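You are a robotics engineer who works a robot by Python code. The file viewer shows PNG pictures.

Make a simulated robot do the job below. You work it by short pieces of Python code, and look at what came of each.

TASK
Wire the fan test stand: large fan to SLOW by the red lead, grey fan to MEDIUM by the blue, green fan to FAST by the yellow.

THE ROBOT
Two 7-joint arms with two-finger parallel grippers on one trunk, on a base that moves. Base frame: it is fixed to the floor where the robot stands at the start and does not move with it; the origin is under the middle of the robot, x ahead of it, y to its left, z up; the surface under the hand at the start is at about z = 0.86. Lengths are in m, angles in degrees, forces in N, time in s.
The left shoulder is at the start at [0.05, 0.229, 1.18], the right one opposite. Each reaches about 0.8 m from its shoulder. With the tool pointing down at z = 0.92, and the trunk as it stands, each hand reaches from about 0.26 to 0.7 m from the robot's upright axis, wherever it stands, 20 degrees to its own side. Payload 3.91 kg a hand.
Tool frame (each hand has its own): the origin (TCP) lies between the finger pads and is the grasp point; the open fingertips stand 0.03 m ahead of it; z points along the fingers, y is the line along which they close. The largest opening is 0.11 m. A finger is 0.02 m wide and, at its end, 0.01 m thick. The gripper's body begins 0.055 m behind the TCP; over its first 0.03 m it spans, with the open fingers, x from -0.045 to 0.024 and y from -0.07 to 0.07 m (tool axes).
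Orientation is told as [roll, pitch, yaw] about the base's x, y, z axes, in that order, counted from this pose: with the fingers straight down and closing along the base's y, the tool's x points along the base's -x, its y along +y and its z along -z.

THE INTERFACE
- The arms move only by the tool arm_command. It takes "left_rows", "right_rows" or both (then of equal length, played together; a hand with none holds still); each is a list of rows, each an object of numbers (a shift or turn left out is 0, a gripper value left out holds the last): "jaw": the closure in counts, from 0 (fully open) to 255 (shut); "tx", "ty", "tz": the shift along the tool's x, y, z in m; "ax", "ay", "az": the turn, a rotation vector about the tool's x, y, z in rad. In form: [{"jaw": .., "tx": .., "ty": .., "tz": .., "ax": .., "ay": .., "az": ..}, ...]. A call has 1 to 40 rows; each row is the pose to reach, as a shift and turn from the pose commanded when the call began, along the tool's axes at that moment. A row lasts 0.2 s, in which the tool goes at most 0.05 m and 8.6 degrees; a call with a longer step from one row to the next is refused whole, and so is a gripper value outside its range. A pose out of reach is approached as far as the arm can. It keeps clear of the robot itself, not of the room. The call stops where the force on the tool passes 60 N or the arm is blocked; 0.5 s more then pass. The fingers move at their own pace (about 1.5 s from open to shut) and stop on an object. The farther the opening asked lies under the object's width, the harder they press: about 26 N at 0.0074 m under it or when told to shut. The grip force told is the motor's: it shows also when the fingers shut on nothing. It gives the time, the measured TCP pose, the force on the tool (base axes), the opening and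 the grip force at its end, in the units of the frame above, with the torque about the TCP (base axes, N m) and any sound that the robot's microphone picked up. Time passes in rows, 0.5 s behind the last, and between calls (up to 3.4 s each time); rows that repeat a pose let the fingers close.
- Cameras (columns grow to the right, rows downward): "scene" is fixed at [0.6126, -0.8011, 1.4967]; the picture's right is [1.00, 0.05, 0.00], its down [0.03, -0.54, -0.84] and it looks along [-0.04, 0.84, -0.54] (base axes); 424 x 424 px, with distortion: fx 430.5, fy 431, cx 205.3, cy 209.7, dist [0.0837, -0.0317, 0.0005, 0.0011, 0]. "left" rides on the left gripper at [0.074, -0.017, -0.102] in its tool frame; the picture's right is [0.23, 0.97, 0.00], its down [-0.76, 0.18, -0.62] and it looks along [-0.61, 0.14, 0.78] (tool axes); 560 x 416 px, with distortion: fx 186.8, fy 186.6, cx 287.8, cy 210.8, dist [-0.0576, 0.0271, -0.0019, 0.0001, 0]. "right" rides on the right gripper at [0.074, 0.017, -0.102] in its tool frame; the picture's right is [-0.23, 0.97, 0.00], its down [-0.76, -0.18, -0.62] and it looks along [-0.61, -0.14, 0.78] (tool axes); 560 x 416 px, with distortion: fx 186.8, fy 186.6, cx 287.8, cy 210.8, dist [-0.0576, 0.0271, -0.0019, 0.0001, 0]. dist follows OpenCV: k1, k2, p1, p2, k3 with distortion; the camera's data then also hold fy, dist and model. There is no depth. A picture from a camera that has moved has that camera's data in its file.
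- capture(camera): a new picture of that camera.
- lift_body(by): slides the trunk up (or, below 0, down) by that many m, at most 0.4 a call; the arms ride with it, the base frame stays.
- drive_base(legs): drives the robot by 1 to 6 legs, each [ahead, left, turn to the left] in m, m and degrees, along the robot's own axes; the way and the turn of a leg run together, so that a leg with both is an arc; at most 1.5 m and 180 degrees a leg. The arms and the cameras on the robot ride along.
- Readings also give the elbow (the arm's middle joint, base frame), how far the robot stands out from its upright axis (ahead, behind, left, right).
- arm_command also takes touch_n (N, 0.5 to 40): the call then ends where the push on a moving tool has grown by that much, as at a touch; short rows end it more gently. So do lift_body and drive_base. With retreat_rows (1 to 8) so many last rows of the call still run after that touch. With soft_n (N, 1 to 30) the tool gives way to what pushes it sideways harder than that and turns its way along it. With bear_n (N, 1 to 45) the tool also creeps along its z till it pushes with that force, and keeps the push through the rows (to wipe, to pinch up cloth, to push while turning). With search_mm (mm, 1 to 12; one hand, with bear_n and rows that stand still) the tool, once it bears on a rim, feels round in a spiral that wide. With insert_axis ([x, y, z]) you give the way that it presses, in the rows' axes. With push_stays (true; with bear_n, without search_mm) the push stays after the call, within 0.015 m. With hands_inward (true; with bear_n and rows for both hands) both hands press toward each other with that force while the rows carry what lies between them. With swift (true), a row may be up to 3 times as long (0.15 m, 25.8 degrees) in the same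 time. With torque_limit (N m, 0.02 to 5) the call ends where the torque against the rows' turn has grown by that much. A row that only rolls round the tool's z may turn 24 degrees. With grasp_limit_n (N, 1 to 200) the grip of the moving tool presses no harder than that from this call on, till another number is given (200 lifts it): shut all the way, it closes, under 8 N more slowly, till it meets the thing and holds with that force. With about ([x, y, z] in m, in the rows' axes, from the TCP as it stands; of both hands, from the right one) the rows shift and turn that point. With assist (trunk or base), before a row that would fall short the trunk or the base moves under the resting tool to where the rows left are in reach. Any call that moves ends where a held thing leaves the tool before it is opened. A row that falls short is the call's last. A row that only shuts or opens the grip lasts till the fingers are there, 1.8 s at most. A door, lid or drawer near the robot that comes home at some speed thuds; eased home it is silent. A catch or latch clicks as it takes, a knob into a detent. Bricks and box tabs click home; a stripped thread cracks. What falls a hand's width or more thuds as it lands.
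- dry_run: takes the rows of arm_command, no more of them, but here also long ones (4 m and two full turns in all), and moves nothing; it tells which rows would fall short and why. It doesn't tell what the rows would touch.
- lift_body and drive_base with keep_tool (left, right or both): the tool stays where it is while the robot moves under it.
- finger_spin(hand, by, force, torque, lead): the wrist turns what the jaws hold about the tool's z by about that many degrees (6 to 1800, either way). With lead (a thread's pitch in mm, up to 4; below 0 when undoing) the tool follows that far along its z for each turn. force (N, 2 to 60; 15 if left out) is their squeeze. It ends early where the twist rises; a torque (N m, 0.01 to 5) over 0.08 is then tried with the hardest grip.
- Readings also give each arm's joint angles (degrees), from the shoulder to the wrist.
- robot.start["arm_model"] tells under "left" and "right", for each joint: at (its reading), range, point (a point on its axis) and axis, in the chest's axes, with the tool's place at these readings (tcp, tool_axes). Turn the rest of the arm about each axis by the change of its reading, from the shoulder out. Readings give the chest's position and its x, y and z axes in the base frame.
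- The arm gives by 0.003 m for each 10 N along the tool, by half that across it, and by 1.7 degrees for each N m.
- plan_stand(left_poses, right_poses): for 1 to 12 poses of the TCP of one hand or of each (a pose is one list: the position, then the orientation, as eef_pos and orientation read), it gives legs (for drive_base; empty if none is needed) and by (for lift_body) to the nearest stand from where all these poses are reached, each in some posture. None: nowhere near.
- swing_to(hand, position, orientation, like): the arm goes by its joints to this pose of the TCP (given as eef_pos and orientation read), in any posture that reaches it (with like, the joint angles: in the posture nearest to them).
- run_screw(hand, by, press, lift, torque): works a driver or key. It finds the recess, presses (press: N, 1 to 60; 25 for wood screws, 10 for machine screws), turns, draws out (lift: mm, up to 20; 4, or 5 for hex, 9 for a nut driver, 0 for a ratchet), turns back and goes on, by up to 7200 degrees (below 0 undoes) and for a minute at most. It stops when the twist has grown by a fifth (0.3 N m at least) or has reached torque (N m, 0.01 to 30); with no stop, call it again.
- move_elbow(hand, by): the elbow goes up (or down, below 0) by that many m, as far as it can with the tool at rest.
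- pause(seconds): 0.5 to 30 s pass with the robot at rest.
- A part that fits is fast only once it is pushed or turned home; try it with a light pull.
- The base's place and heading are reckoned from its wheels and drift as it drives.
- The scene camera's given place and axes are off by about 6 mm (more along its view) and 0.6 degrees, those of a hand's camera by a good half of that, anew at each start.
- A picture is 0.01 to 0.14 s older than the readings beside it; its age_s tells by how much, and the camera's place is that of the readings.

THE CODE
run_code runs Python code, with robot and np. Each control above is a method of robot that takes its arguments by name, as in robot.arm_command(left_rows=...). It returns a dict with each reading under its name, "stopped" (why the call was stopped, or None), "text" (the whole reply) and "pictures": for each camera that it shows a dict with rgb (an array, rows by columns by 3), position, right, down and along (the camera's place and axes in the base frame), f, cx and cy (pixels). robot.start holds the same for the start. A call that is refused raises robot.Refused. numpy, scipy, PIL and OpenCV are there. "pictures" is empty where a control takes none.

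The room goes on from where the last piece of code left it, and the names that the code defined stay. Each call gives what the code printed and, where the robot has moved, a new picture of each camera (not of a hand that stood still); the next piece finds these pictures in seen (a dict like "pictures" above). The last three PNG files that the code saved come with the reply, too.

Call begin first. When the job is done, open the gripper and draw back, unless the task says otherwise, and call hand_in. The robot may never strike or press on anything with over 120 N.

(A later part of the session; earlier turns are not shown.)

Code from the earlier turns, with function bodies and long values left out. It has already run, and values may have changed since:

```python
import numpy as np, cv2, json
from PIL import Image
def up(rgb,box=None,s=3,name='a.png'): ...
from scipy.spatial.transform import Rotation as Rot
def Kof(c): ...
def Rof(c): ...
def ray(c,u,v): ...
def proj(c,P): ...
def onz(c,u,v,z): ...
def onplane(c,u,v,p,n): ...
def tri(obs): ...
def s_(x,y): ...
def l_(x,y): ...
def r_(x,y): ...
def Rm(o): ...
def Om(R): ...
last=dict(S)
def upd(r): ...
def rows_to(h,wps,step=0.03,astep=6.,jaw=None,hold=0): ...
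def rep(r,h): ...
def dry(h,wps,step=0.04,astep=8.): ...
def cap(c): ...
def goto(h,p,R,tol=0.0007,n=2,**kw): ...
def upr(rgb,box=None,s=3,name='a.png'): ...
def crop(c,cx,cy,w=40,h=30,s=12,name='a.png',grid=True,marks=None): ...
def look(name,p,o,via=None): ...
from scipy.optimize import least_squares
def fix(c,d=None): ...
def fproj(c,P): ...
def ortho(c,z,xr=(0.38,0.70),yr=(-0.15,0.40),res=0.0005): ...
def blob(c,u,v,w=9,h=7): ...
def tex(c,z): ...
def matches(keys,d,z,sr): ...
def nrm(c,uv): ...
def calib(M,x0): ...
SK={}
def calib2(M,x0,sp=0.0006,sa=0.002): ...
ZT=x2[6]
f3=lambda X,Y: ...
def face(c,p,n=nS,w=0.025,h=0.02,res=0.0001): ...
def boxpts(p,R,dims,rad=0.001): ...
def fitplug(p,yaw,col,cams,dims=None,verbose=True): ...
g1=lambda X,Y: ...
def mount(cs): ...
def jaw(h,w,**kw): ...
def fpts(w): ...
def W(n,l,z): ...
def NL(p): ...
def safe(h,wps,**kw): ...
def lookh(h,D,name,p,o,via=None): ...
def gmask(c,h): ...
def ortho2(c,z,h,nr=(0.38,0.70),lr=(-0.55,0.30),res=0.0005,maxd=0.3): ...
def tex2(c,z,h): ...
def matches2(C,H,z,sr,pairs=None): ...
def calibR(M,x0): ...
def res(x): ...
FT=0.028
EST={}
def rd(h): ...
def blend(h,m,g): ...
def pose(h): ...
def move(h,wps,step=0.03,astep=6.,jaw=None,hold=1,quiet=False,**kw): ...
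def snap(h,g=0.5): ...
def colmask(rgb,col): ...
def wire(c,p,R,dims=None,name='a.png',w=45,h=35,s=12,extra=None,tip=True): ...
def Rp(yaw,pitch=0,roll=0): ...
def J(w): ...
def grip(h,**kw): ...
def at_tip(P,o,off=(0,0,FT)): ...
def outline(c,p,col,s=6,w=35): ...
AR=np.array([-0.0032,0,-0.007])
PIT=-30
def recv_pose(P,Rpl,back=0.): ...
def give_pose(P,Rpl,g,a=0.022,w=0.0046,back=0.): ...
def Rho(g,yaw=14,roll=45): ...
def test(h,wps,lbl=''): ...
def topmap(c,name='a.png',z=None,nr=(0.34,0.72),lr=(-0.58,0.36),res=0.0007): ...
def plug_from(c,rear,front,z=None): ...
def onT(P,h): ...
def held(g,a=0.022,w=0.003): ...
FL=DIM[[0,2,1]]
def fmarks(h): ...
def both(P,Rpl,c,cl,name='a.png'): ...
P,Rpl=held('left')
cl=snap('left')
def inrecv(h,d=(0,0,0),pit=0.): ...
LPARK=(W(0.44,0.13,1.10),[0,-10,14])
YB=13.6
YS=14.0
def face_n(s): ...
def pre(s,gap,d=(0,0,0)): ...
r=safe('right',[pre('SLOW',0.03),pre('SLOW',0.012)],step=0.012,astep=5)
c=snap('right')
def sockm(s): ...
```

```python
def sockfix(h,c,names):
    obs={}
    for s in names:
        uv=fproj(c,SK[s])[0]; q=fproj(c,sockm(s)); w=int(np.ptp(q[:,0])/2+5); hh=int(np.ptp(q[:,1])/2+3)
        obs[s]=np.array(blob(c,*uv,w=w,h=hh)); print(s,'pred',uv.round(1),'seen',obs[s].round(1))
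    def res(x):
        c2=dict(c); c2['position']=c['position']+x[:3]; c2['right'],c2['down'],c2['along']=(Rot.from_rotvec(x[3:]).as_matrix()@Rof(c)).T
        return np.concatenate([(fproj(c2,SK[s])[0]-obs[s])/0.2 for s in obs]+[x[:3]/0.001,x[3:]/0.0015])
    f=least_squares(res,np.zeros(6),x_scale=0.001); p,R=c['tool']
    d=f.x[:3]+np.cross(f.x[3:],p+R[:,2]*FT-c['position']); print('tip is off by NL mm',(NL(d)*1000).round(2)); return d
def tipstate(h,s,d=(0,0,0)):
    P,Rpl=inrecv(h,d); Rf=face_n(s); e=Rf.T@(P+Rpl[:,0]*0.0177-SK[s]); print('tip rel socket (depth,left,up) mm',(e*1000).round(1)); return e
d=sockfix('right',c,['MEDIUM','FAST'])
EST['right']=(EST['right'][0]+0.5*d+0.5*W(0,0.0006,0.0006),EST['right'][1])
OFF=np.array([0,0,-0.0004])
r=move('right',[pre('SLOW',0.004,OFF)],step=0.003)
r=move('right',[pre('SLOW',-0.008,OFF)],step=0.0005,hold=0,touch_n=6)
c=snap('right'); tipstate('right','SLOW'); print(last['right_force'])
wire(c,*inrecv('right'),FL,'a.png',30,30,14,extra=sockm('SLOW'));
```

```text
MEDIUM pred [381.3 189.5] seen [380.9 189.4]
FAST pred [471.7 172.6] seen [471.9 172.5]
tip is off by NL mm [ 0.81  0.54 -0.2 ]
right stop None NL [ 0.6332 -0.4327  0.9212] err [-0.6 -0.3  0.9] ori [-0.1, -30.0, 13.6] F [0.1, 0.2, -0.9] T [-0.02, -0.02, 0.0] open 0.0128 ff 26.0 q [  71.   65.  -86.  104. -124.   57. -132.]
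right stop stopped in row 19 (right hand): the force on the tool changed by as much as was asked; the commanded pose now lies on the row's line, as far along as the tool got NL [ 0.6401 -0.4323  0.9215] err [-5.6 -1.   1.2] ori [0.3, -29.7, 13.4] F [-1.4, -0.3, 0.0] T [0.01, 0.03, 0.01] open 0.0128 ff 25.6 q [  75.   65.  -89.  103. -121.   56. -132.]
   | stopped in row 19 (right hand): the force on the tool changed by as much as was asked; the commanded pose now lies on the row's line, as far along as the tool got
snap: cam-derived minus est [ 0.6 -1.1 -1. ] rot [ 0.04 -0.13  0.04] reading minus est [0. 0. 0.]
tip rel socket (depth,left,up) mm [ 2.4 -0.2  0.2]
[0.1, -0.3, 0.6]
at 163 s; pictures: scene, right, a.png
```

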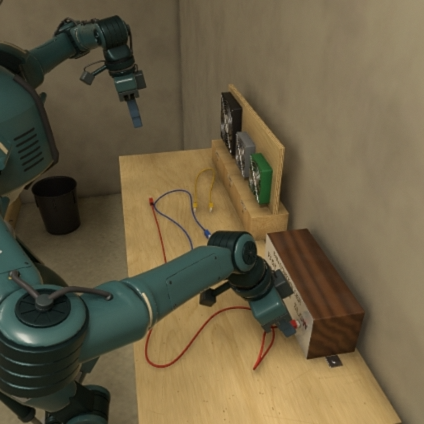

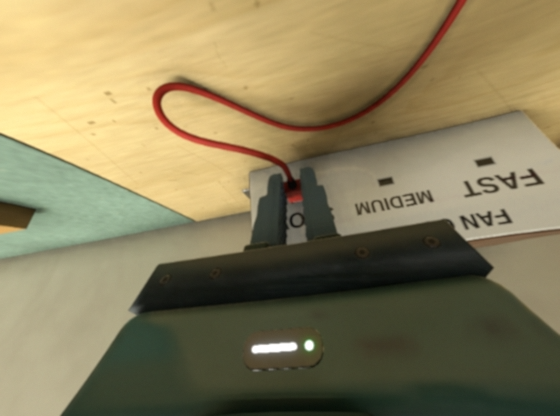

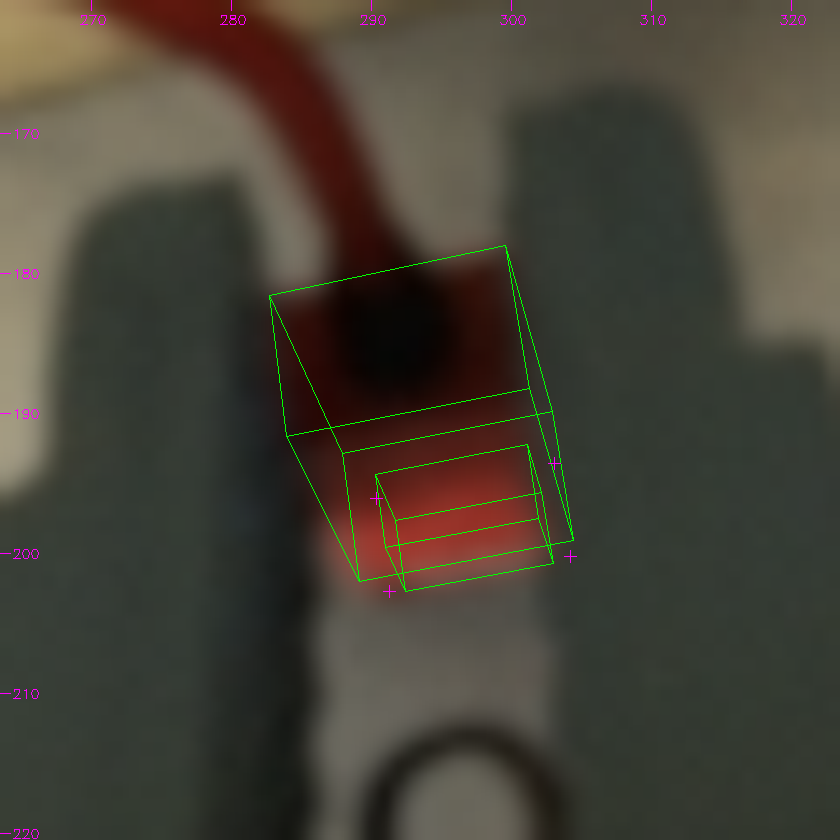

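```python
AX=[float(v) for v in Rm([0,PIT,0]).T@[1,0,0]]
def press(h,n=15,search=2,rows=3):
    kw=dict(bear_n=n,insert_axis=AX)
    if search: kw['search_mm']=search
    r=upd(robot.arm_command(**{h+'_rows':[{'tx':0.}]*rows},**kw)); EST[h]=rd(h); rep(r,h); return r
r=press('right',15,2)
c=snap('right'); tipstate('right','SLOW'); print(last['right_force'],last['right_ft_torque']); sockfix('right',c,['MEDIUM','FAST'])
wire(c,*inrecv('right'),FL,'a.png',30,30,14,extra=sockm('SLOW')); s_c=cap('scene'); crop(s_c,290,322,30,25,14,'b.png');
```

```text
t 167.1 stop stopped in row 3 (right hand): it sank and bears again, or is held from two sides; the commanded pose is now the measured one pos [0.7308, -0.2633, 0.9215] ori [0.0, -28.2, 13.5] F [-3.9, -1.1, 2.0] T [-0.03, 0.02, 0.02] open 0.0128 ff 26.2 q [75.1, 63.2, -89.1, 100.2, -119.0, 57.8, -134.3] elb [0.444, -0.5028, 1.1487]
   | right joints allow a turn about the tool's z of: [350.0, -40.0]
   | the right tool went since the first touch: [0.0055, 0.0014, 0.0007]
   | heard: snap
   | stopped in row 3 (right hand): it sank and bears again, or is held from two sides; the commanded pose is now the measured one
snap: cam-derived minus est [ 1.1 -0.7 -0.7] rot [ 0.03 -0.04  0.01] reading minus est [-0.1  0.   0. ]
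tip rel socket (depth,left,up) mm [ 7.4 -0.1 -0.6]
[-2.9, -1.5, 1.6] [-0.03, -0.02, -0.01]
MEDIUM pred [387.1 178.7] seen [387.2 178.2]
FAST pred [490.  158.5] seen [490.6 157.9]
tip is off by NL mm [0.58 0.05 0.12]
at 168 s; pictures: scene, right, a.png, b.png
```

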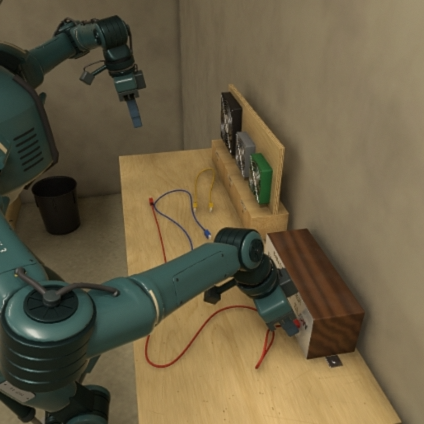

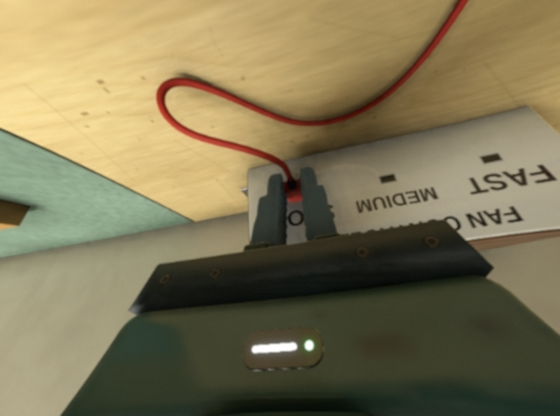

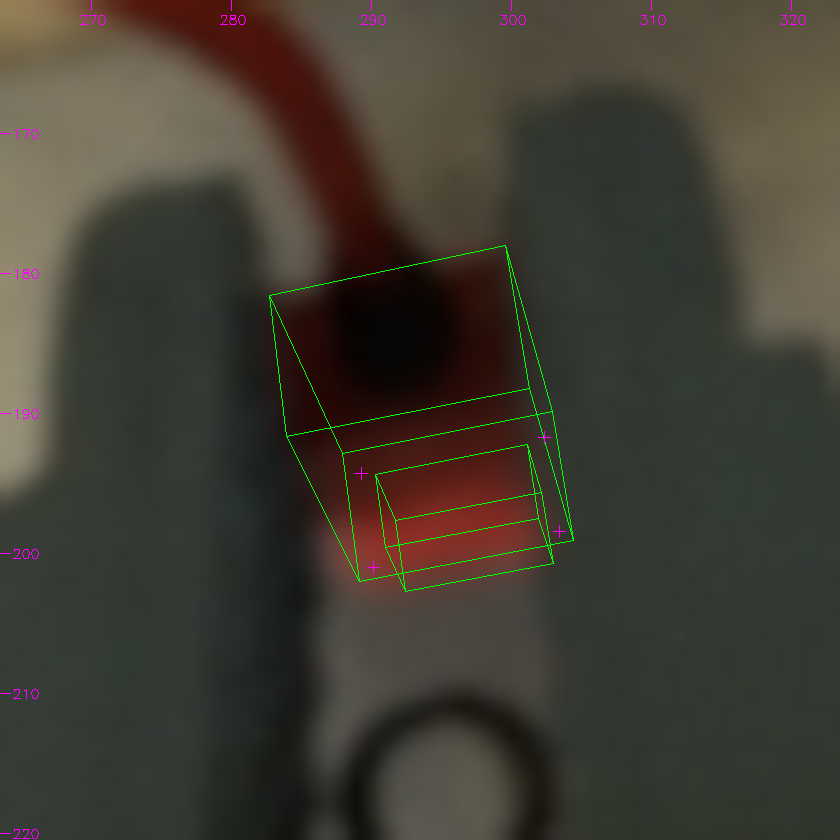

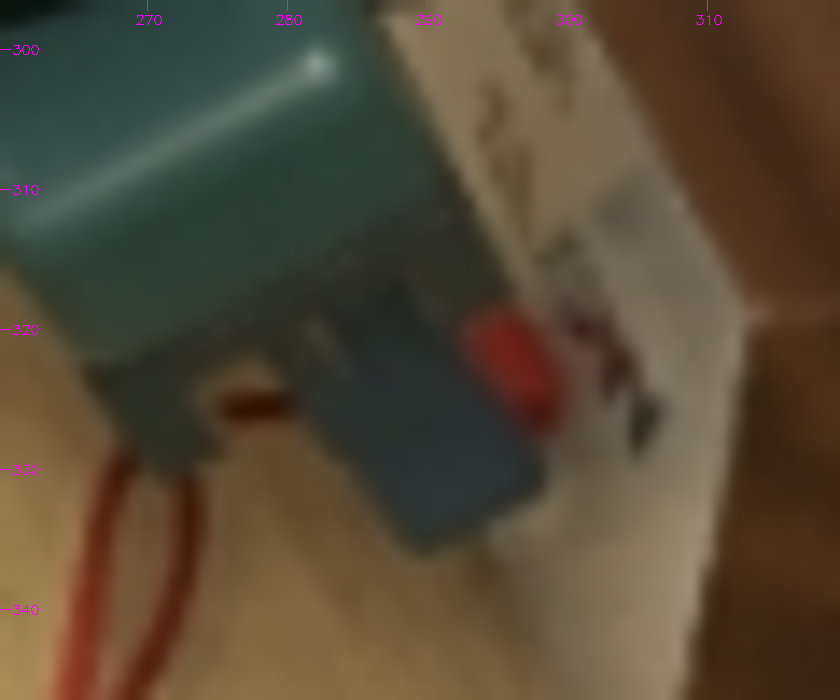

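```python
def axial(h,d,hold=3):
    t=np.array(AX)*d; row=dict(tx=float(t[0]),ty=float(t[1]),tz=float(t[2]))
    r=upd(robot.arm_command(**{h+'_rows':[row]*(hold+1)})); p,R=EST[h]; EST[h]=(p+R@t,R)
    F=NL(r[h+'_force']); print('axial',d,'F(n,l,z)',F.round(1),'NL',NL(r[h+'_eef_pos']),r['stopped'],[l for l in r['text'].split('\n') if 'heard' in l]); return F
def pulltest(h,lim=2.5):
    tot=0
    for i in range(6):
        F=axial(h,-0.0005); tot+=0.0005
        if F[0]>lim: break
    return tot,F
tot,F=pulltest('right')
```

```text
axial -0.0005 F(n,l,z) [-3.8  0.   1.4] NL [ 0.6453 -0.4323  0.9215] None []
axial -0.0005 F(n,l,z) [ 0.6 -1.2  2.3] NL [ 0.6453 -0.4323  0.9214] None []
axial -0.0005 F(n,l,z) [-0.1  0.3  2.3] NL [ 0.6453 -0.4323  0.9214] None []
axial -0.0005 F(n,l,z) [ 3.9 -0.   0.7] NL [ 0.6453 -0.4323  0.9214] None []
at 171 s; pictures: scene
```

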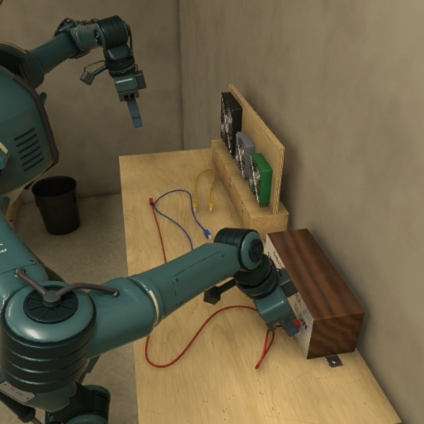

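```python
def release(h,tot):
    axial(h,tot+0.001); axial(h,-0.001)
    r=move(h,[pose(h)],jaw=J(0.024),hold=2)
    p,R=pose(h); r=move(h,[(p-R[:,2]*0.02,R),(p-R[:,2]*0.06,R)],step=0.008)
release('right',tot)
r=safe('right',[(W(0.58,-0.40,1.02),[0,-10,14])],quiet=True)
c=snap('right'); crop(c,*fproj(c,SK['SLOW'])[0],40,30,10,'a.png')
r=safe('right',[(W(0.47,-0.42,1.10),[0,-5,14])],quiet=True)
c=snap('right'); topmap(c,'b.png',lr=(-0.7,0.25));
```

```text
axial 0.003 F(n,l,z) [-3.1  0.9  1.7] NL [ 0.6454 -0.4323  0.9216] None []
axial -0.001 F(n,l,z) [-2.8  0.1 -0.1] NL [ 0.6454 -0.4323  0.9216] None []
right stop None NL [ 0.6471 -0.433   0.9223] err [1.3 0.  1.2] ori [0.1, -28.2, 13.6] F [0.1, 0.5, 0.3] T [-0.01, -0.02, 0.03] open 0.0238 ff 0.2 q [  75.   63.  -89.  100. -119.   58. -135.]
right stop None NL [ 0.6182 -0.4324  0.9736] err [ 0.4  0.3 -0.6] ori [0.1, -28.2, 13.6] F [0.3, 0.3, 0.1] T [-0.01, -0.04, -0.02] open 0.0238 ff 0.1 q [  79.   69.  -86.  109. -115.   65. -134.]
snap: cam-derived minus est [ 3.2 -1.4 -0.9] rot [ 0.06  0.08 -0.03] reading minus est [-0.2 -1.   0. ]
snap: cam-derived minus est [-0.2  0.7 -2.2] rot [0.07 0.18 0.07] reading minus est [-0.9  0.7 -1.9]
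at 180 s; pictures: scene, right, a.png, b.png
```

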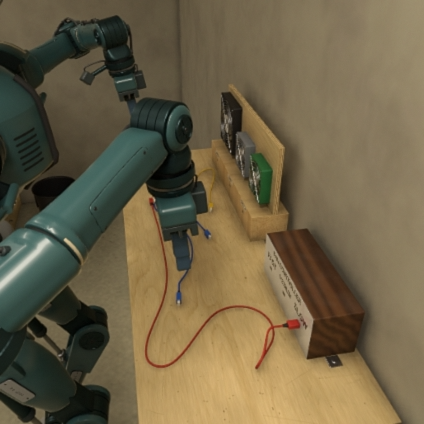

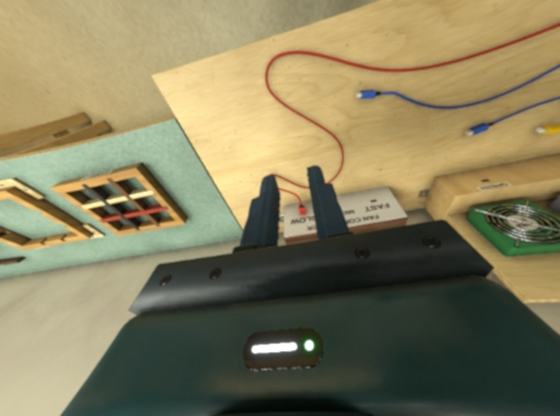

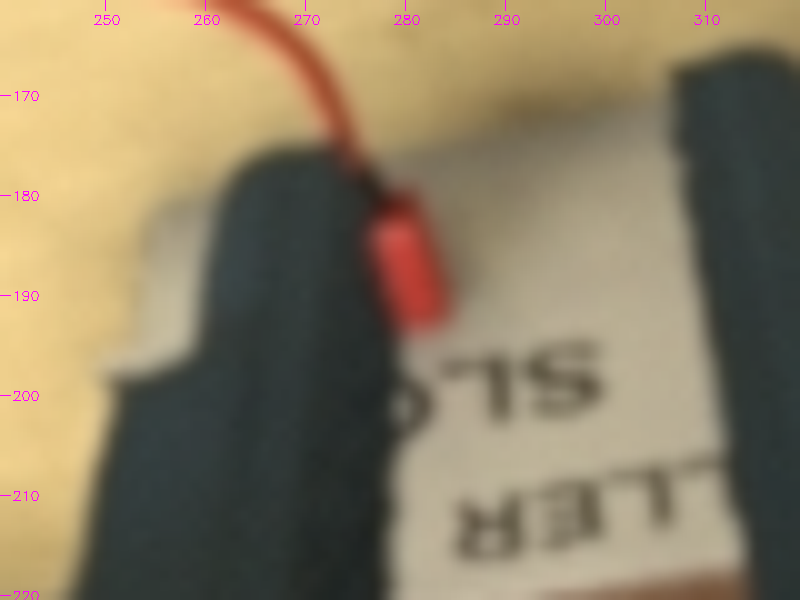

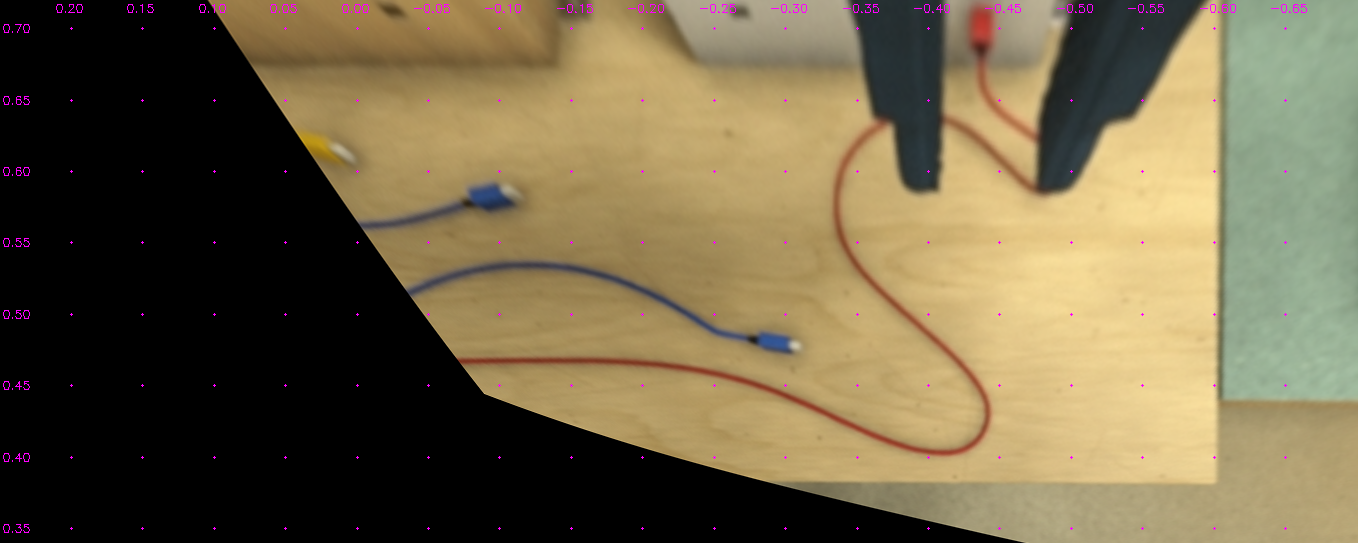

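```python
RPARK=(W(0.42,-0.58,1.10),[0,-10,0])
r=safe('right',[RPARK],quiet=True)
b1=W(0.4785,-0.292,ZT+0.0067); yaw=-83; u=Rp(yaw)[:,0]
test('left',[(W(0.46,-0.1,1.03),[0,0,-40]),at_tip(onT(b1+u*0.022,0.03),[0,0,yaw]),at_tip(onT(b1+u*0.022,0.003),[0,0,yaw])])
```

```text
left left hand would fall short: row 10, 11 (row 10: joint 2 at its end (1 is at the shoulder); short by 0.004 m and 1.0 degrees; no clear posture reaches the last pose from here; it does with the base -0.071 m ahead and -0.071 to the left; it does with the tool turned by [2.0, -15.0, 0.0] degrees about the base axes; with assist the robot looks for a place from which the rows are in reach)
at 182 s; pictures: scene, right
```

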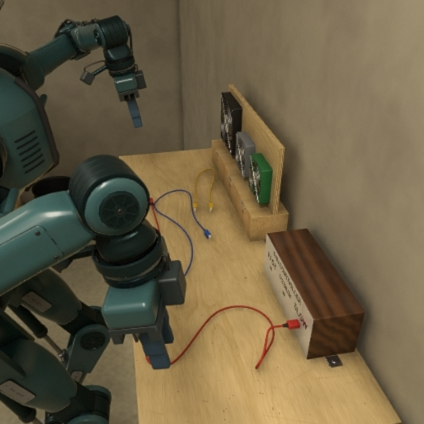

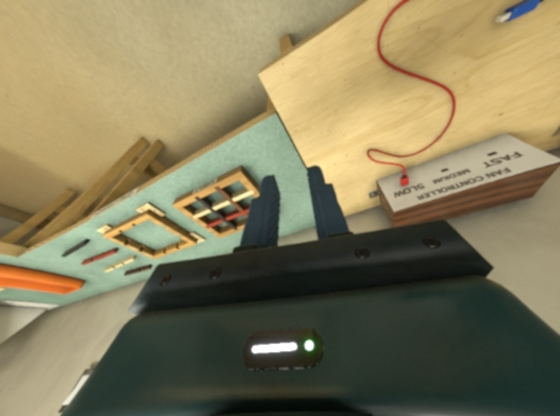

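```python
for n,l in((0.50,-0.26),(0.52,-0.25),(0.54,-0.23)):
    test('left',[(W(0.46,-0.1,1.03),[0,0,-40]),at_tip(W(n,l,ZT+0.03),[0,0,-65]),at_tip(W(n,l,ZT+0.003),[0,0,-65])],(n,l))
r=safe('right',[(W(0.47,-0.32,1.0),[0,0,-60]),at_tip(onT(b1,0.025),[0,0,yaw])],jaw=J(0.024))
c=snap('right'); wire(c,b1,Rp(yaw),w=35,h=30);
```

```text
(0.5, -0.26) left every row is in reach
(0.52, -0.25) left every row is in reach
(0.54, -0.23) left every row is in reach
right stop None NL [ 0.4768 -0.2899  0.9164] err [-2.1  1.7  1.6] ori [0.1, -0.4, -83.0] F [-0.2, -0.6, -0.1] T [0.0, 0.03, 0.02] open 0.0238 ff 0.0 q [  73.   53.  -86.  123. -104.   88.  -13.]
snap: cam-derived minus est [-1.8  0.1  0.9] rot [-0.18 -0.21  0.1 ] reading minus est [-1.6  1.2  1.7]
at 186 s; pictures: scene, right, a.png
```

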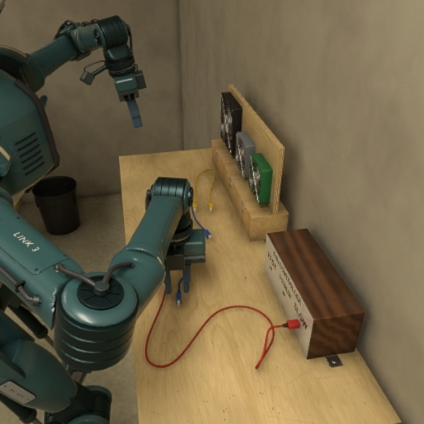

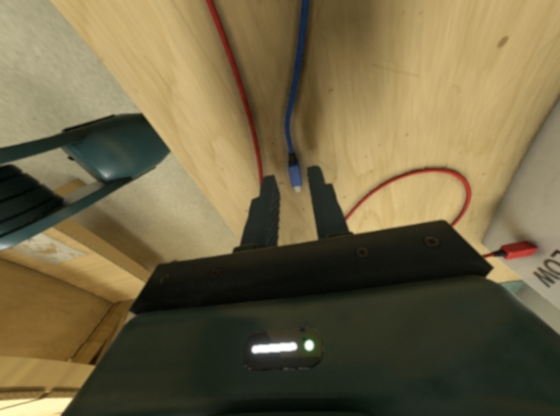

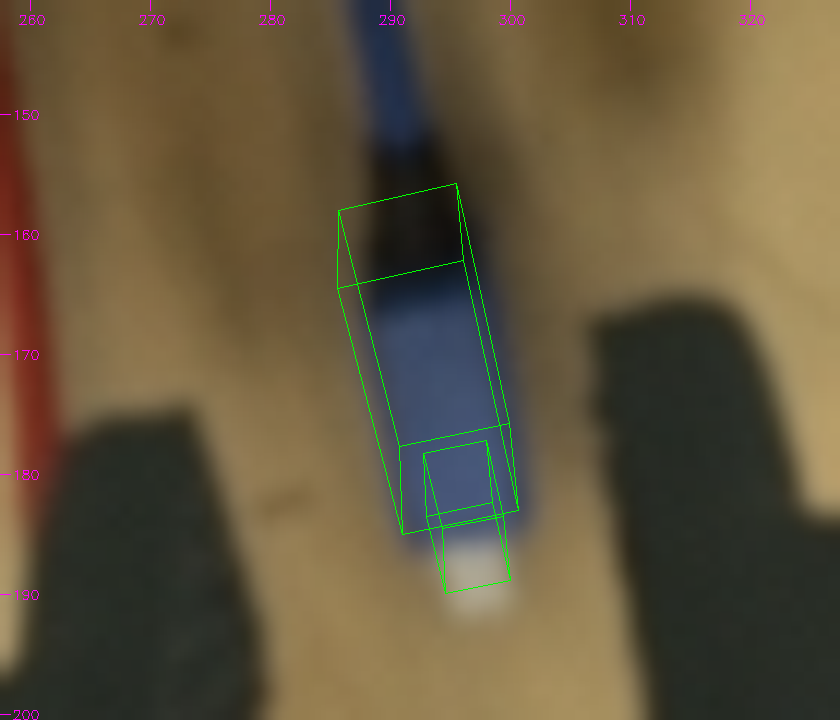

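```python
r=move('right',[at_tip(onT(b1+u*0.002,0.004),[0,0,yaw])],step=0.006,quiet=True)
grip('right')
r=safe('right',[at_tip(onT(b1,0.025),[0,0,yaw]),at_tip(W(0.535,-0.235,ZT+0.025),[0,0,-65]),at_tip(W(0.535,-0.238,ZT+0.0045),[0,0,-65])],step=0.008,astep=4,quiet=True)
r=move('right',[pose('right')],jaw=J(0.024),hold=2,quiet=True)
r=safe('right',[at_tip(W(0.535,-0.238,ZT+0.1),[0,0,-65]),RPARK],quiet=True)
b1=W(0.535,-0.238,ZT+0.0067); yaw=-65; u=Rp(yaw)[:,0]
r=safe('left',[(W(0.48,-0.1,1.03),[0,0,-40]),at_tip(onT(b1+u*0.022,0.022),[0,0,yaw])],jaw=J(0.019))
cl=snap('left'); wire(cl,b1,Rp(yaw),w=35,h=30);
```

```text
grip 0.0089 26.3 [-0.8, -0.1, -0.8] None
left stop None NL [ 0.5418 -0.2608  0.9106] err [ 2.8 -0.6 -1.2] ori [0.3, 0.2, -65.3] F [-0.3, -0.1, 0.1] T [-0.01, 0.05, -0.01] open 0.019 ff 0.1 q [ 81. -16. -95.  58.  83. -84.  -4.]
snap: cam-derived minus est [ 1.3 -0.4  1.2] rot [ 0.14  0.06 -0.21] reading minus est [ 2.2 -0.7 -0.6]
at 202 s; pictures: scene, right, left, a.png
```

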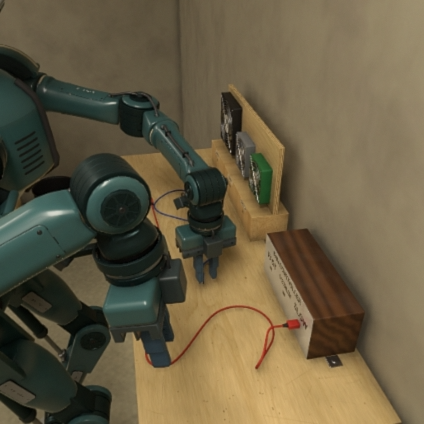

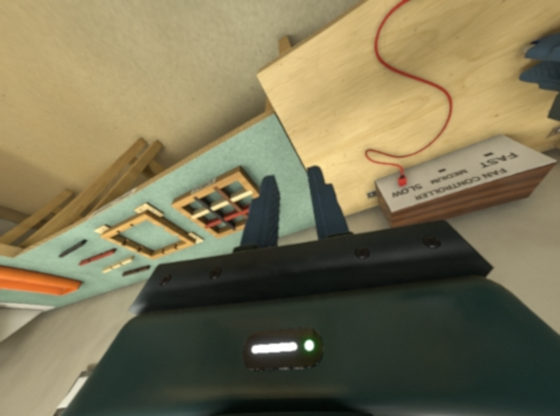

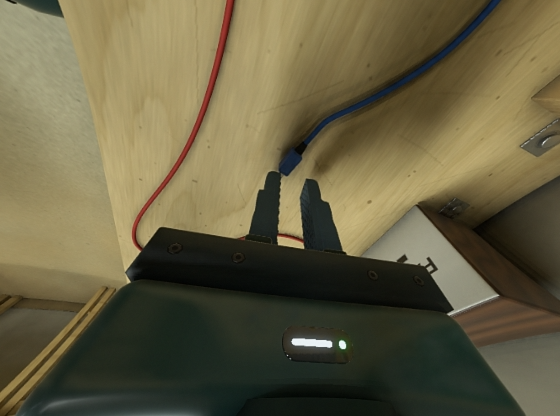

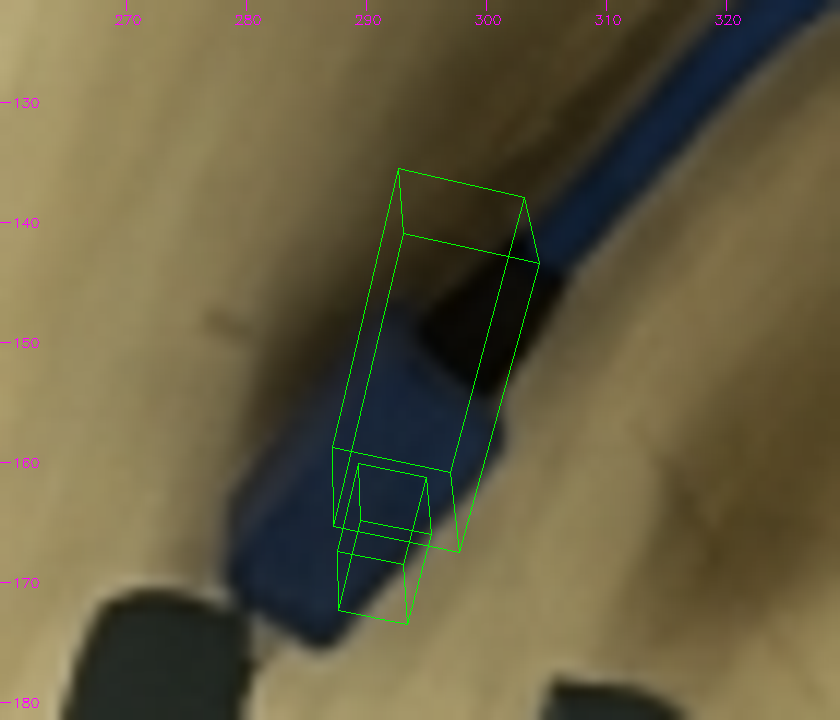

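```python
def hover(h,P,yaw,z=0.022,w=0.019,roll=0):
    u=Rp(yaw)[:,0]
    r=safe(h,[at_tip(onT(P+u*0.022,z),[roll,0,yaw])],jaw=J(w),step=0.01)
    c=snap(h); p,R=pose(h)
    mk=np.array([p+R@[0.0096,y,FT-dz] for y in(-w/2,0,w/2) for dz in(0,0.010)])
    a=crop(c,293,165,35,30,12,None,marks=fproj(c,mk) if z<0.01 else None)
    b=wire(c,P,Rp(yaw),None,None,25,30,12)
    Image.fromarray(np.hstack([a,b])).save('a.png'); return c
P,yaw=plug_from(cl,(297.5,154.7),(282.5,172.7))
cl=hover('left',P,yaw)
```

```text
plug [ 0.534  -0.2467  0.8685] yaw -90.0 len 0.0196
left stop None NL [ 0.5292 -0.2689  0.9097] err [ 0.7 -0.7 -2.1] ori [0.2, 0.2, -89.9] F [-0.6, -0.3, -0.1] T [-0.01, 0.0, 0.01] open 0.019 ff 0.1 q [ 81. -17. -95.  60.  83. -84. -26.]
snap: cam-derived minus est [0.1 0.6 0.1] rot [ 0.04 -0.18  0.21] reading minus est [ 0.5 -0.5 -1.9]
at 204 s; pictures: scene, left, a.png
```

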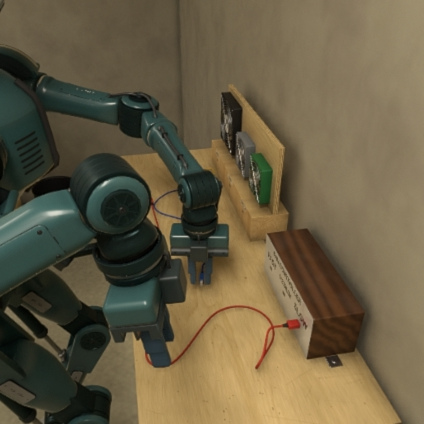

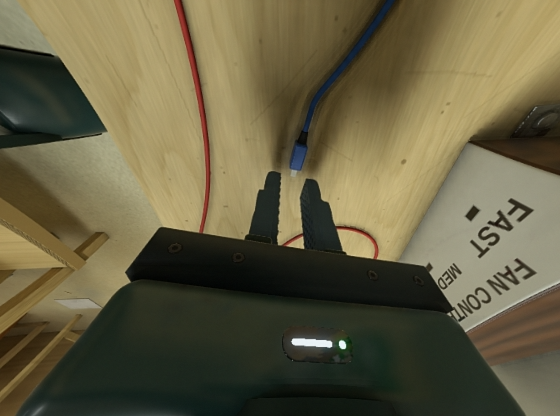

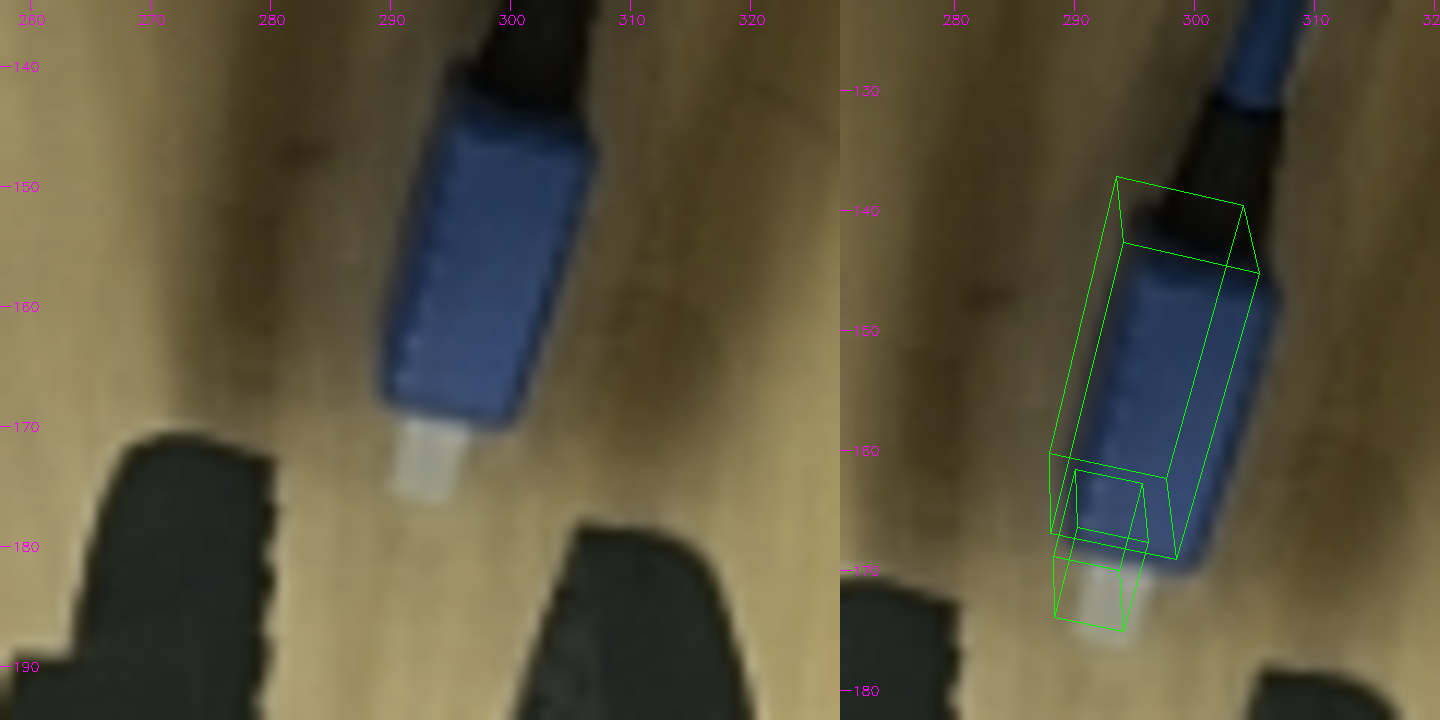

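```python
P,yaw=plug_from(cl,(301,145),(294.8,169.3))
cl=hover('left',P,yaw,z=0.003)
```

```text
plug [ 0.535  -0.2479  0.8685] yaw -89.0 len 0.0205
left stop None NL [ 0.5305 -0.2701  0.8899] err [ 0.6 -0.6 -2.9] ori [-0.3, 0.2, -89.2] F [0.0, -0.3, -0.5] T [0.0, 0.01, -0.01] open 0.019 ff 0.1 q [ 79. -18. -96.  57.  82. -82. -27.]
snap: cam-derived minus est [ 0.1  1.1 -0.5] rot [ 0.1   0.36 -0.27] reading minus est [ 0.5 -0.7 -2. ]
at 205 s; pictures: scene, left, a.png
```

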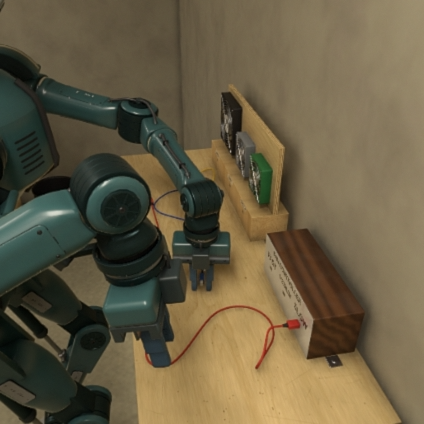

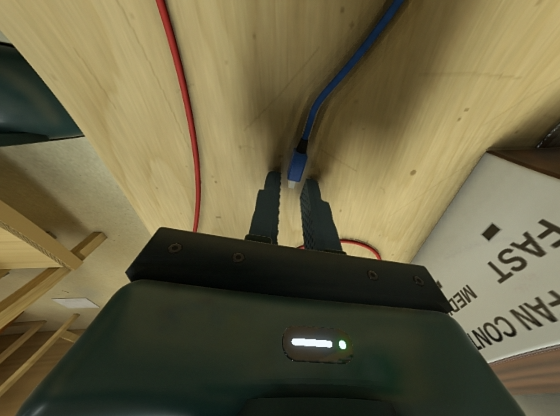

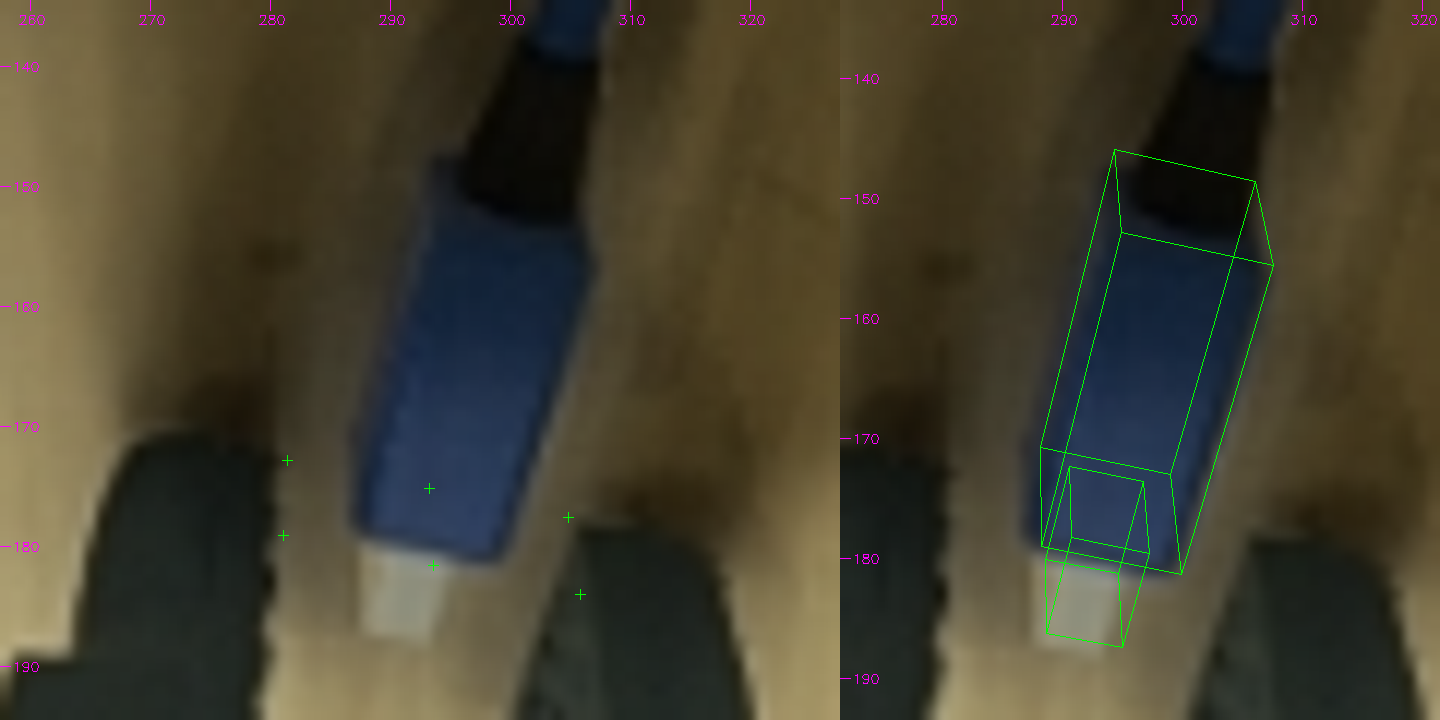

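```python
def take(h,adj=0.):
    p,R=pose(h)
    if adj: move(h,[(p-R[:,0]*adj,R)],quiet=True)
    r=grip(h); assert 0.003<r[h+'_opening']<0.0055,'not on the tip'
    p,R=pose(h); move(h,[(p+[0,0,0.04],R)],step=0.01,quiet=True)
def meet(g,rc,w=0.003):
    P,Rpl=held(g,w=w)
    r=safe(rc,[recv_pose(P,Rpl,0.09),recv_pose(P,Rpl,0.03)],step=0.02,astep=5,jaw=J(0.032))
    C={h:snap(h) for h in('left','right')}; P,Rpl=held(g,w=w)
    Image.fromarray(np.hstack([wire(C[rc],P,Rpl,FL,None,35,35,10,extra=fmarks(g)),wire(C[g],P,Rpl,FL,None,35,35,10,extra=fmarks(rc))])).save('a.png'); return C
take('left',0.0008)
PH=W(0.55,-0.21,0.99)
r=safe('left',[give_pose(PH,Rho('left',10),'left',w=0.003)],step=0.02,astep=5)
r=safe('right',[(W(0.47,-0.40,1.08),[25,-20,0])],quiet=True,jaw=J(0.032))
C=meet('left','right')
```

```text
grip 0.0036 26.1 [0.4, -0.4, 0.0] None
left stop None NL [ 0.5714 -0.1919  1.0072] err [-2.2  1.5 -0.5] ori [-45.1, -0.1, 9.8] F [-0.5, 0.0, 0.4] T [0.01, 0.01, 0.01] open 0.0036 ff 25.8 q [ 72.  18. -74.  89.  95. -59.  59.]
right stop None NL [ 0.5171 -0.237   1.0198] err [ 1.5  1.2 -0.7] ori [48.9, -20.5, -12.1] F [0.9, 0.4, 0.3] T [0.01, 0.01, 0.01] open 0.0317 ff 0.1 q [  74.   70.  -85.  137. -126.   39.  -85.]
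snap: cam-derived minus est [-1.   1.4  0.1] rot [-0.25  0.01 -0.12] reading minus est [-1.2  1.  -0.8]
snap: cam-derived minus est [ 2.9 -0.  -1.8] rot [-0.17  0.18  0.07] reading minus est [ 1.2  0.9 -0.4]
at 219 s; pictures: scene, right, left, a.png
```

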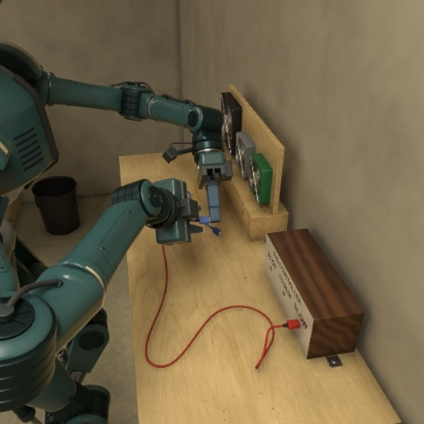

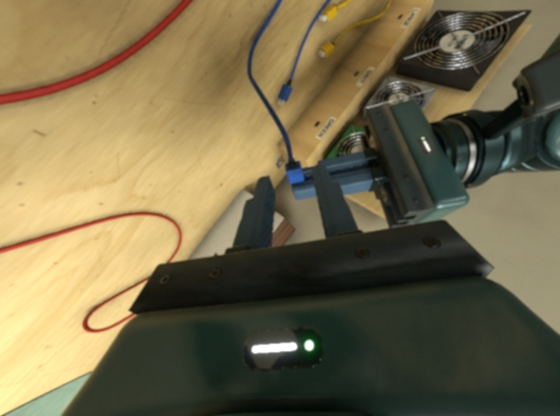

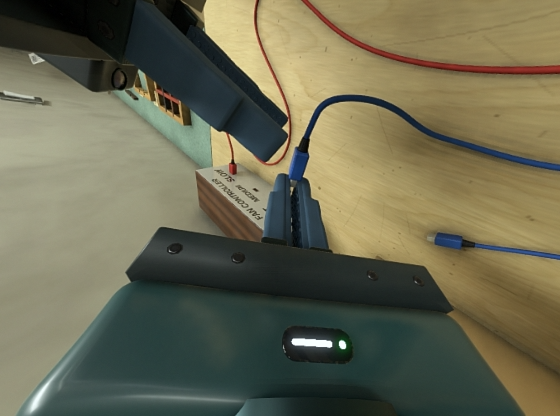

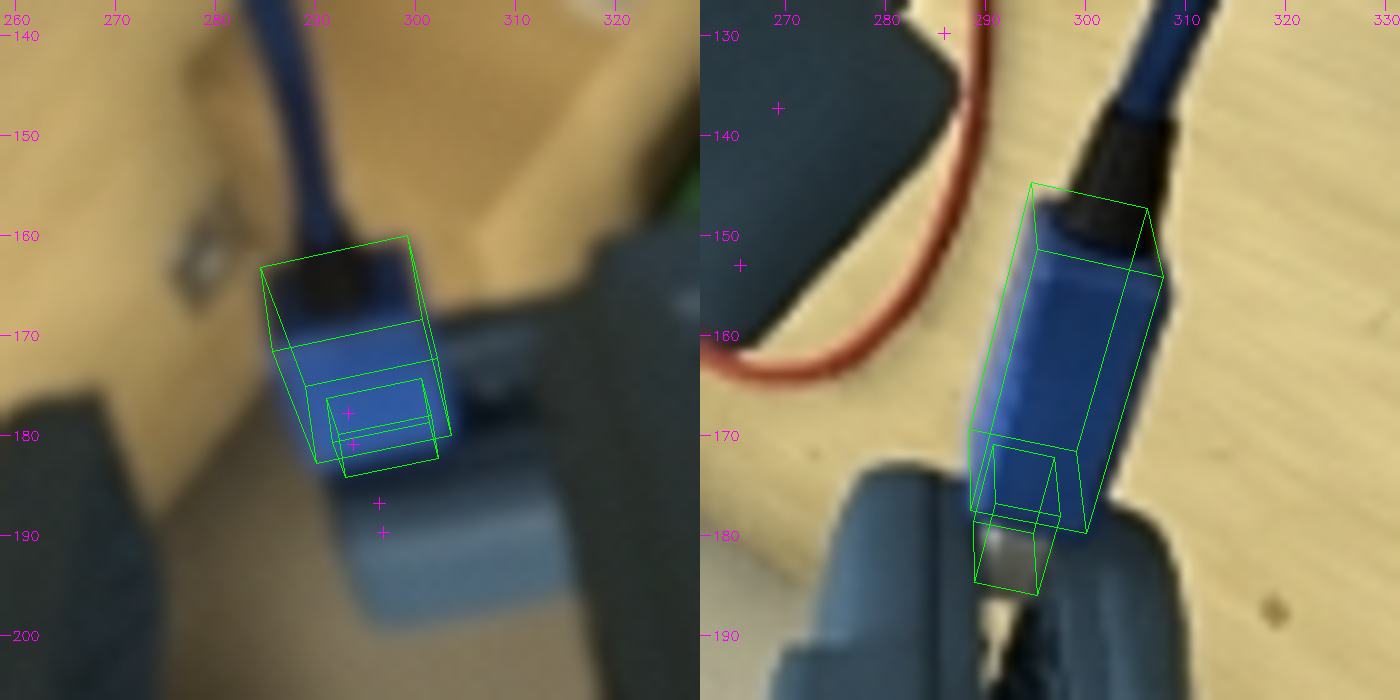

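```python
def handover(g,rc,d=(0,0,0),w=0.003):
    P,Rpl=held(g,w=w)
    r=safe(rc,[recv_pose(P+Rpl@np.array(d),Rpl,0.001)],step=0.004,touch_n=4); assert not r['stopped']
    r=grip(rc); print(r[g+'_force'])
    assert 0.011<r[rc+'_opening']<0.0145
    move(g,[pose(g)],jaw=J(0.022),hold=2,quiet=True)
    p,R=pose(g); move(g,[(p-R[:,2]*0.03,R)],step=0.01,quiet=True)
    C={h:snap(h) for h in('left','right')}; P,Rpl=inrecv(rc)
    Image.fromarray(np.hstack([wire(C[rc],P,Rpl,FL,None,28,28,12),wire(C[g],P,Rpl,FL,None,28,28,12,extra=fmarks(rc))])).save('a.png'); return C
C=handover('left','right')
```

```text
right stop None NL [ 0.529  -0.2211  1.0041] err [-1.5 -1.1  1.3] ori [48.9, -20.9, -12.8] F [-0.3, 0.1, 0.9] T [-0.02, -0.01, 0.01] open 0.0317 ff 0.1 q [  71.   65.  -85.  134. -132.   40.  -80.]
grip 0.013 25.9 [-0.2, -0.4, -0.5] None
[0.2, -0.6, 0.7]
snap: cam-derived minus est [-0.2  0.3  1.1] rot [-0.03 -0.04  0.09] reading minus est [ 0.1 -0.3 -1.7]
snap: cam-derived minus est [ 1.2 -0.6 -0.1] rot [ 0.07 -0.14 -0.26] reading minus est [-1.2 -0.9  1.1]
at 225 s; pictures: scene, right, left, a.png
```

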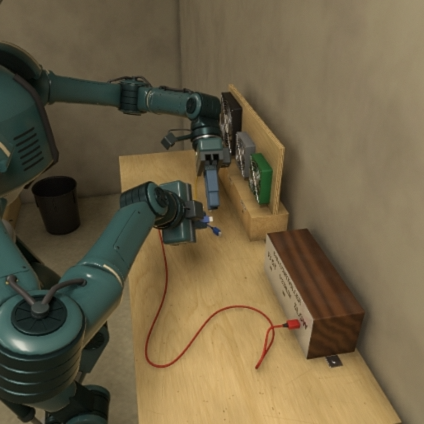

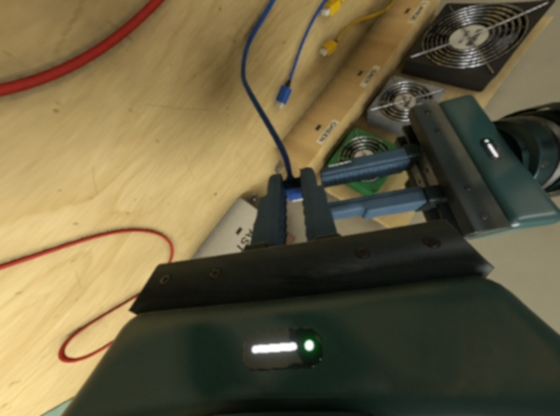

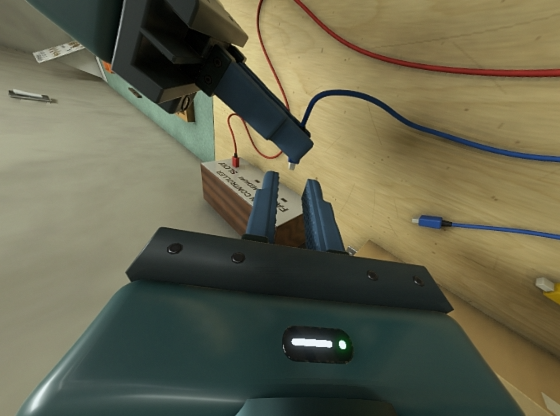

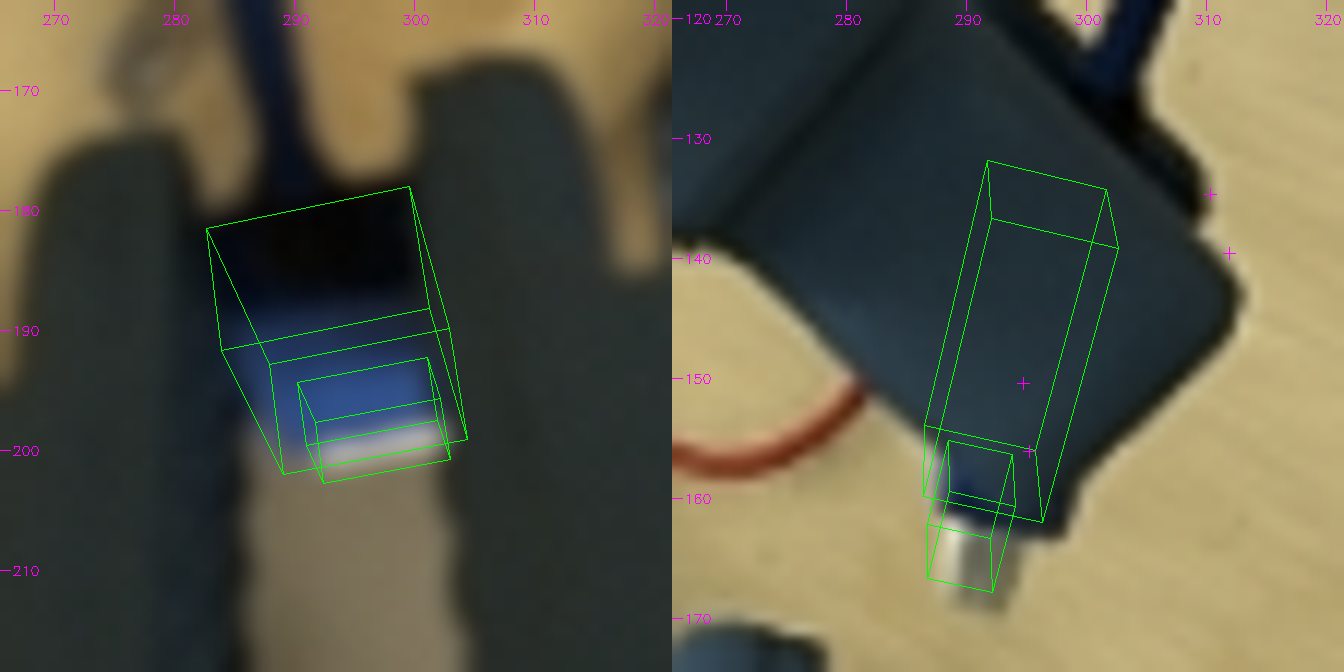

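```python
def to_socket(h,s,dp,via,others):
    dp=np.array(dp)
    r=safe(h,via+[pre(s,0.035,-dp),pre(s,0.012,-dp)],step=0.015,astep=5)
    c=snap(h)
    if others: sockfix(h,c,others)
    a=wire(c,*inrecv(h,dp),FL,None,22,22,16,extra=sockm(s)); b=crop(c,*fproj(c,inrecv(h,dp)[0])[0],22,22,16,None)
    Image.fromarray(np.hstack([a,b])).save('a.png'); return c
r=safe('left',[(pose('left')[0]+W(-0.02,0.05,0.04),pose('left')[1]),LPARK],quiet=True)
dp=np.array([0.0012,0,-0.001])
c=to_socket('right','MEDIUM',dp,[recv_pose(W(0.60,-0.33,0.95),Rp(10))],['FAST'])
```

```text
right stop None NL [ 0.6231 -0.3578  0.9223] err [-2.  -0.6  0.7] ori [0.2, -30.1, 13.7] F [-1.1, 0.3, -0.9] T [0.02, -0.03, -0.01] open 0.013 ff 25.8 q [  80.   58.  -97.  110. -127.   61. -117.]
snap: cam-derived minus est [0.5 1.2 0.3] rot [ 0.17 -0.01  0.23] reading minus est [-1.7 -0.5  0.3]
FAST pred [379.1 188.7] seen [378.6 188.4]
tip is off by NL mm [0.06 0.33 0.4 ]
at 232 s; pictures: scene, right, left, a.png
```

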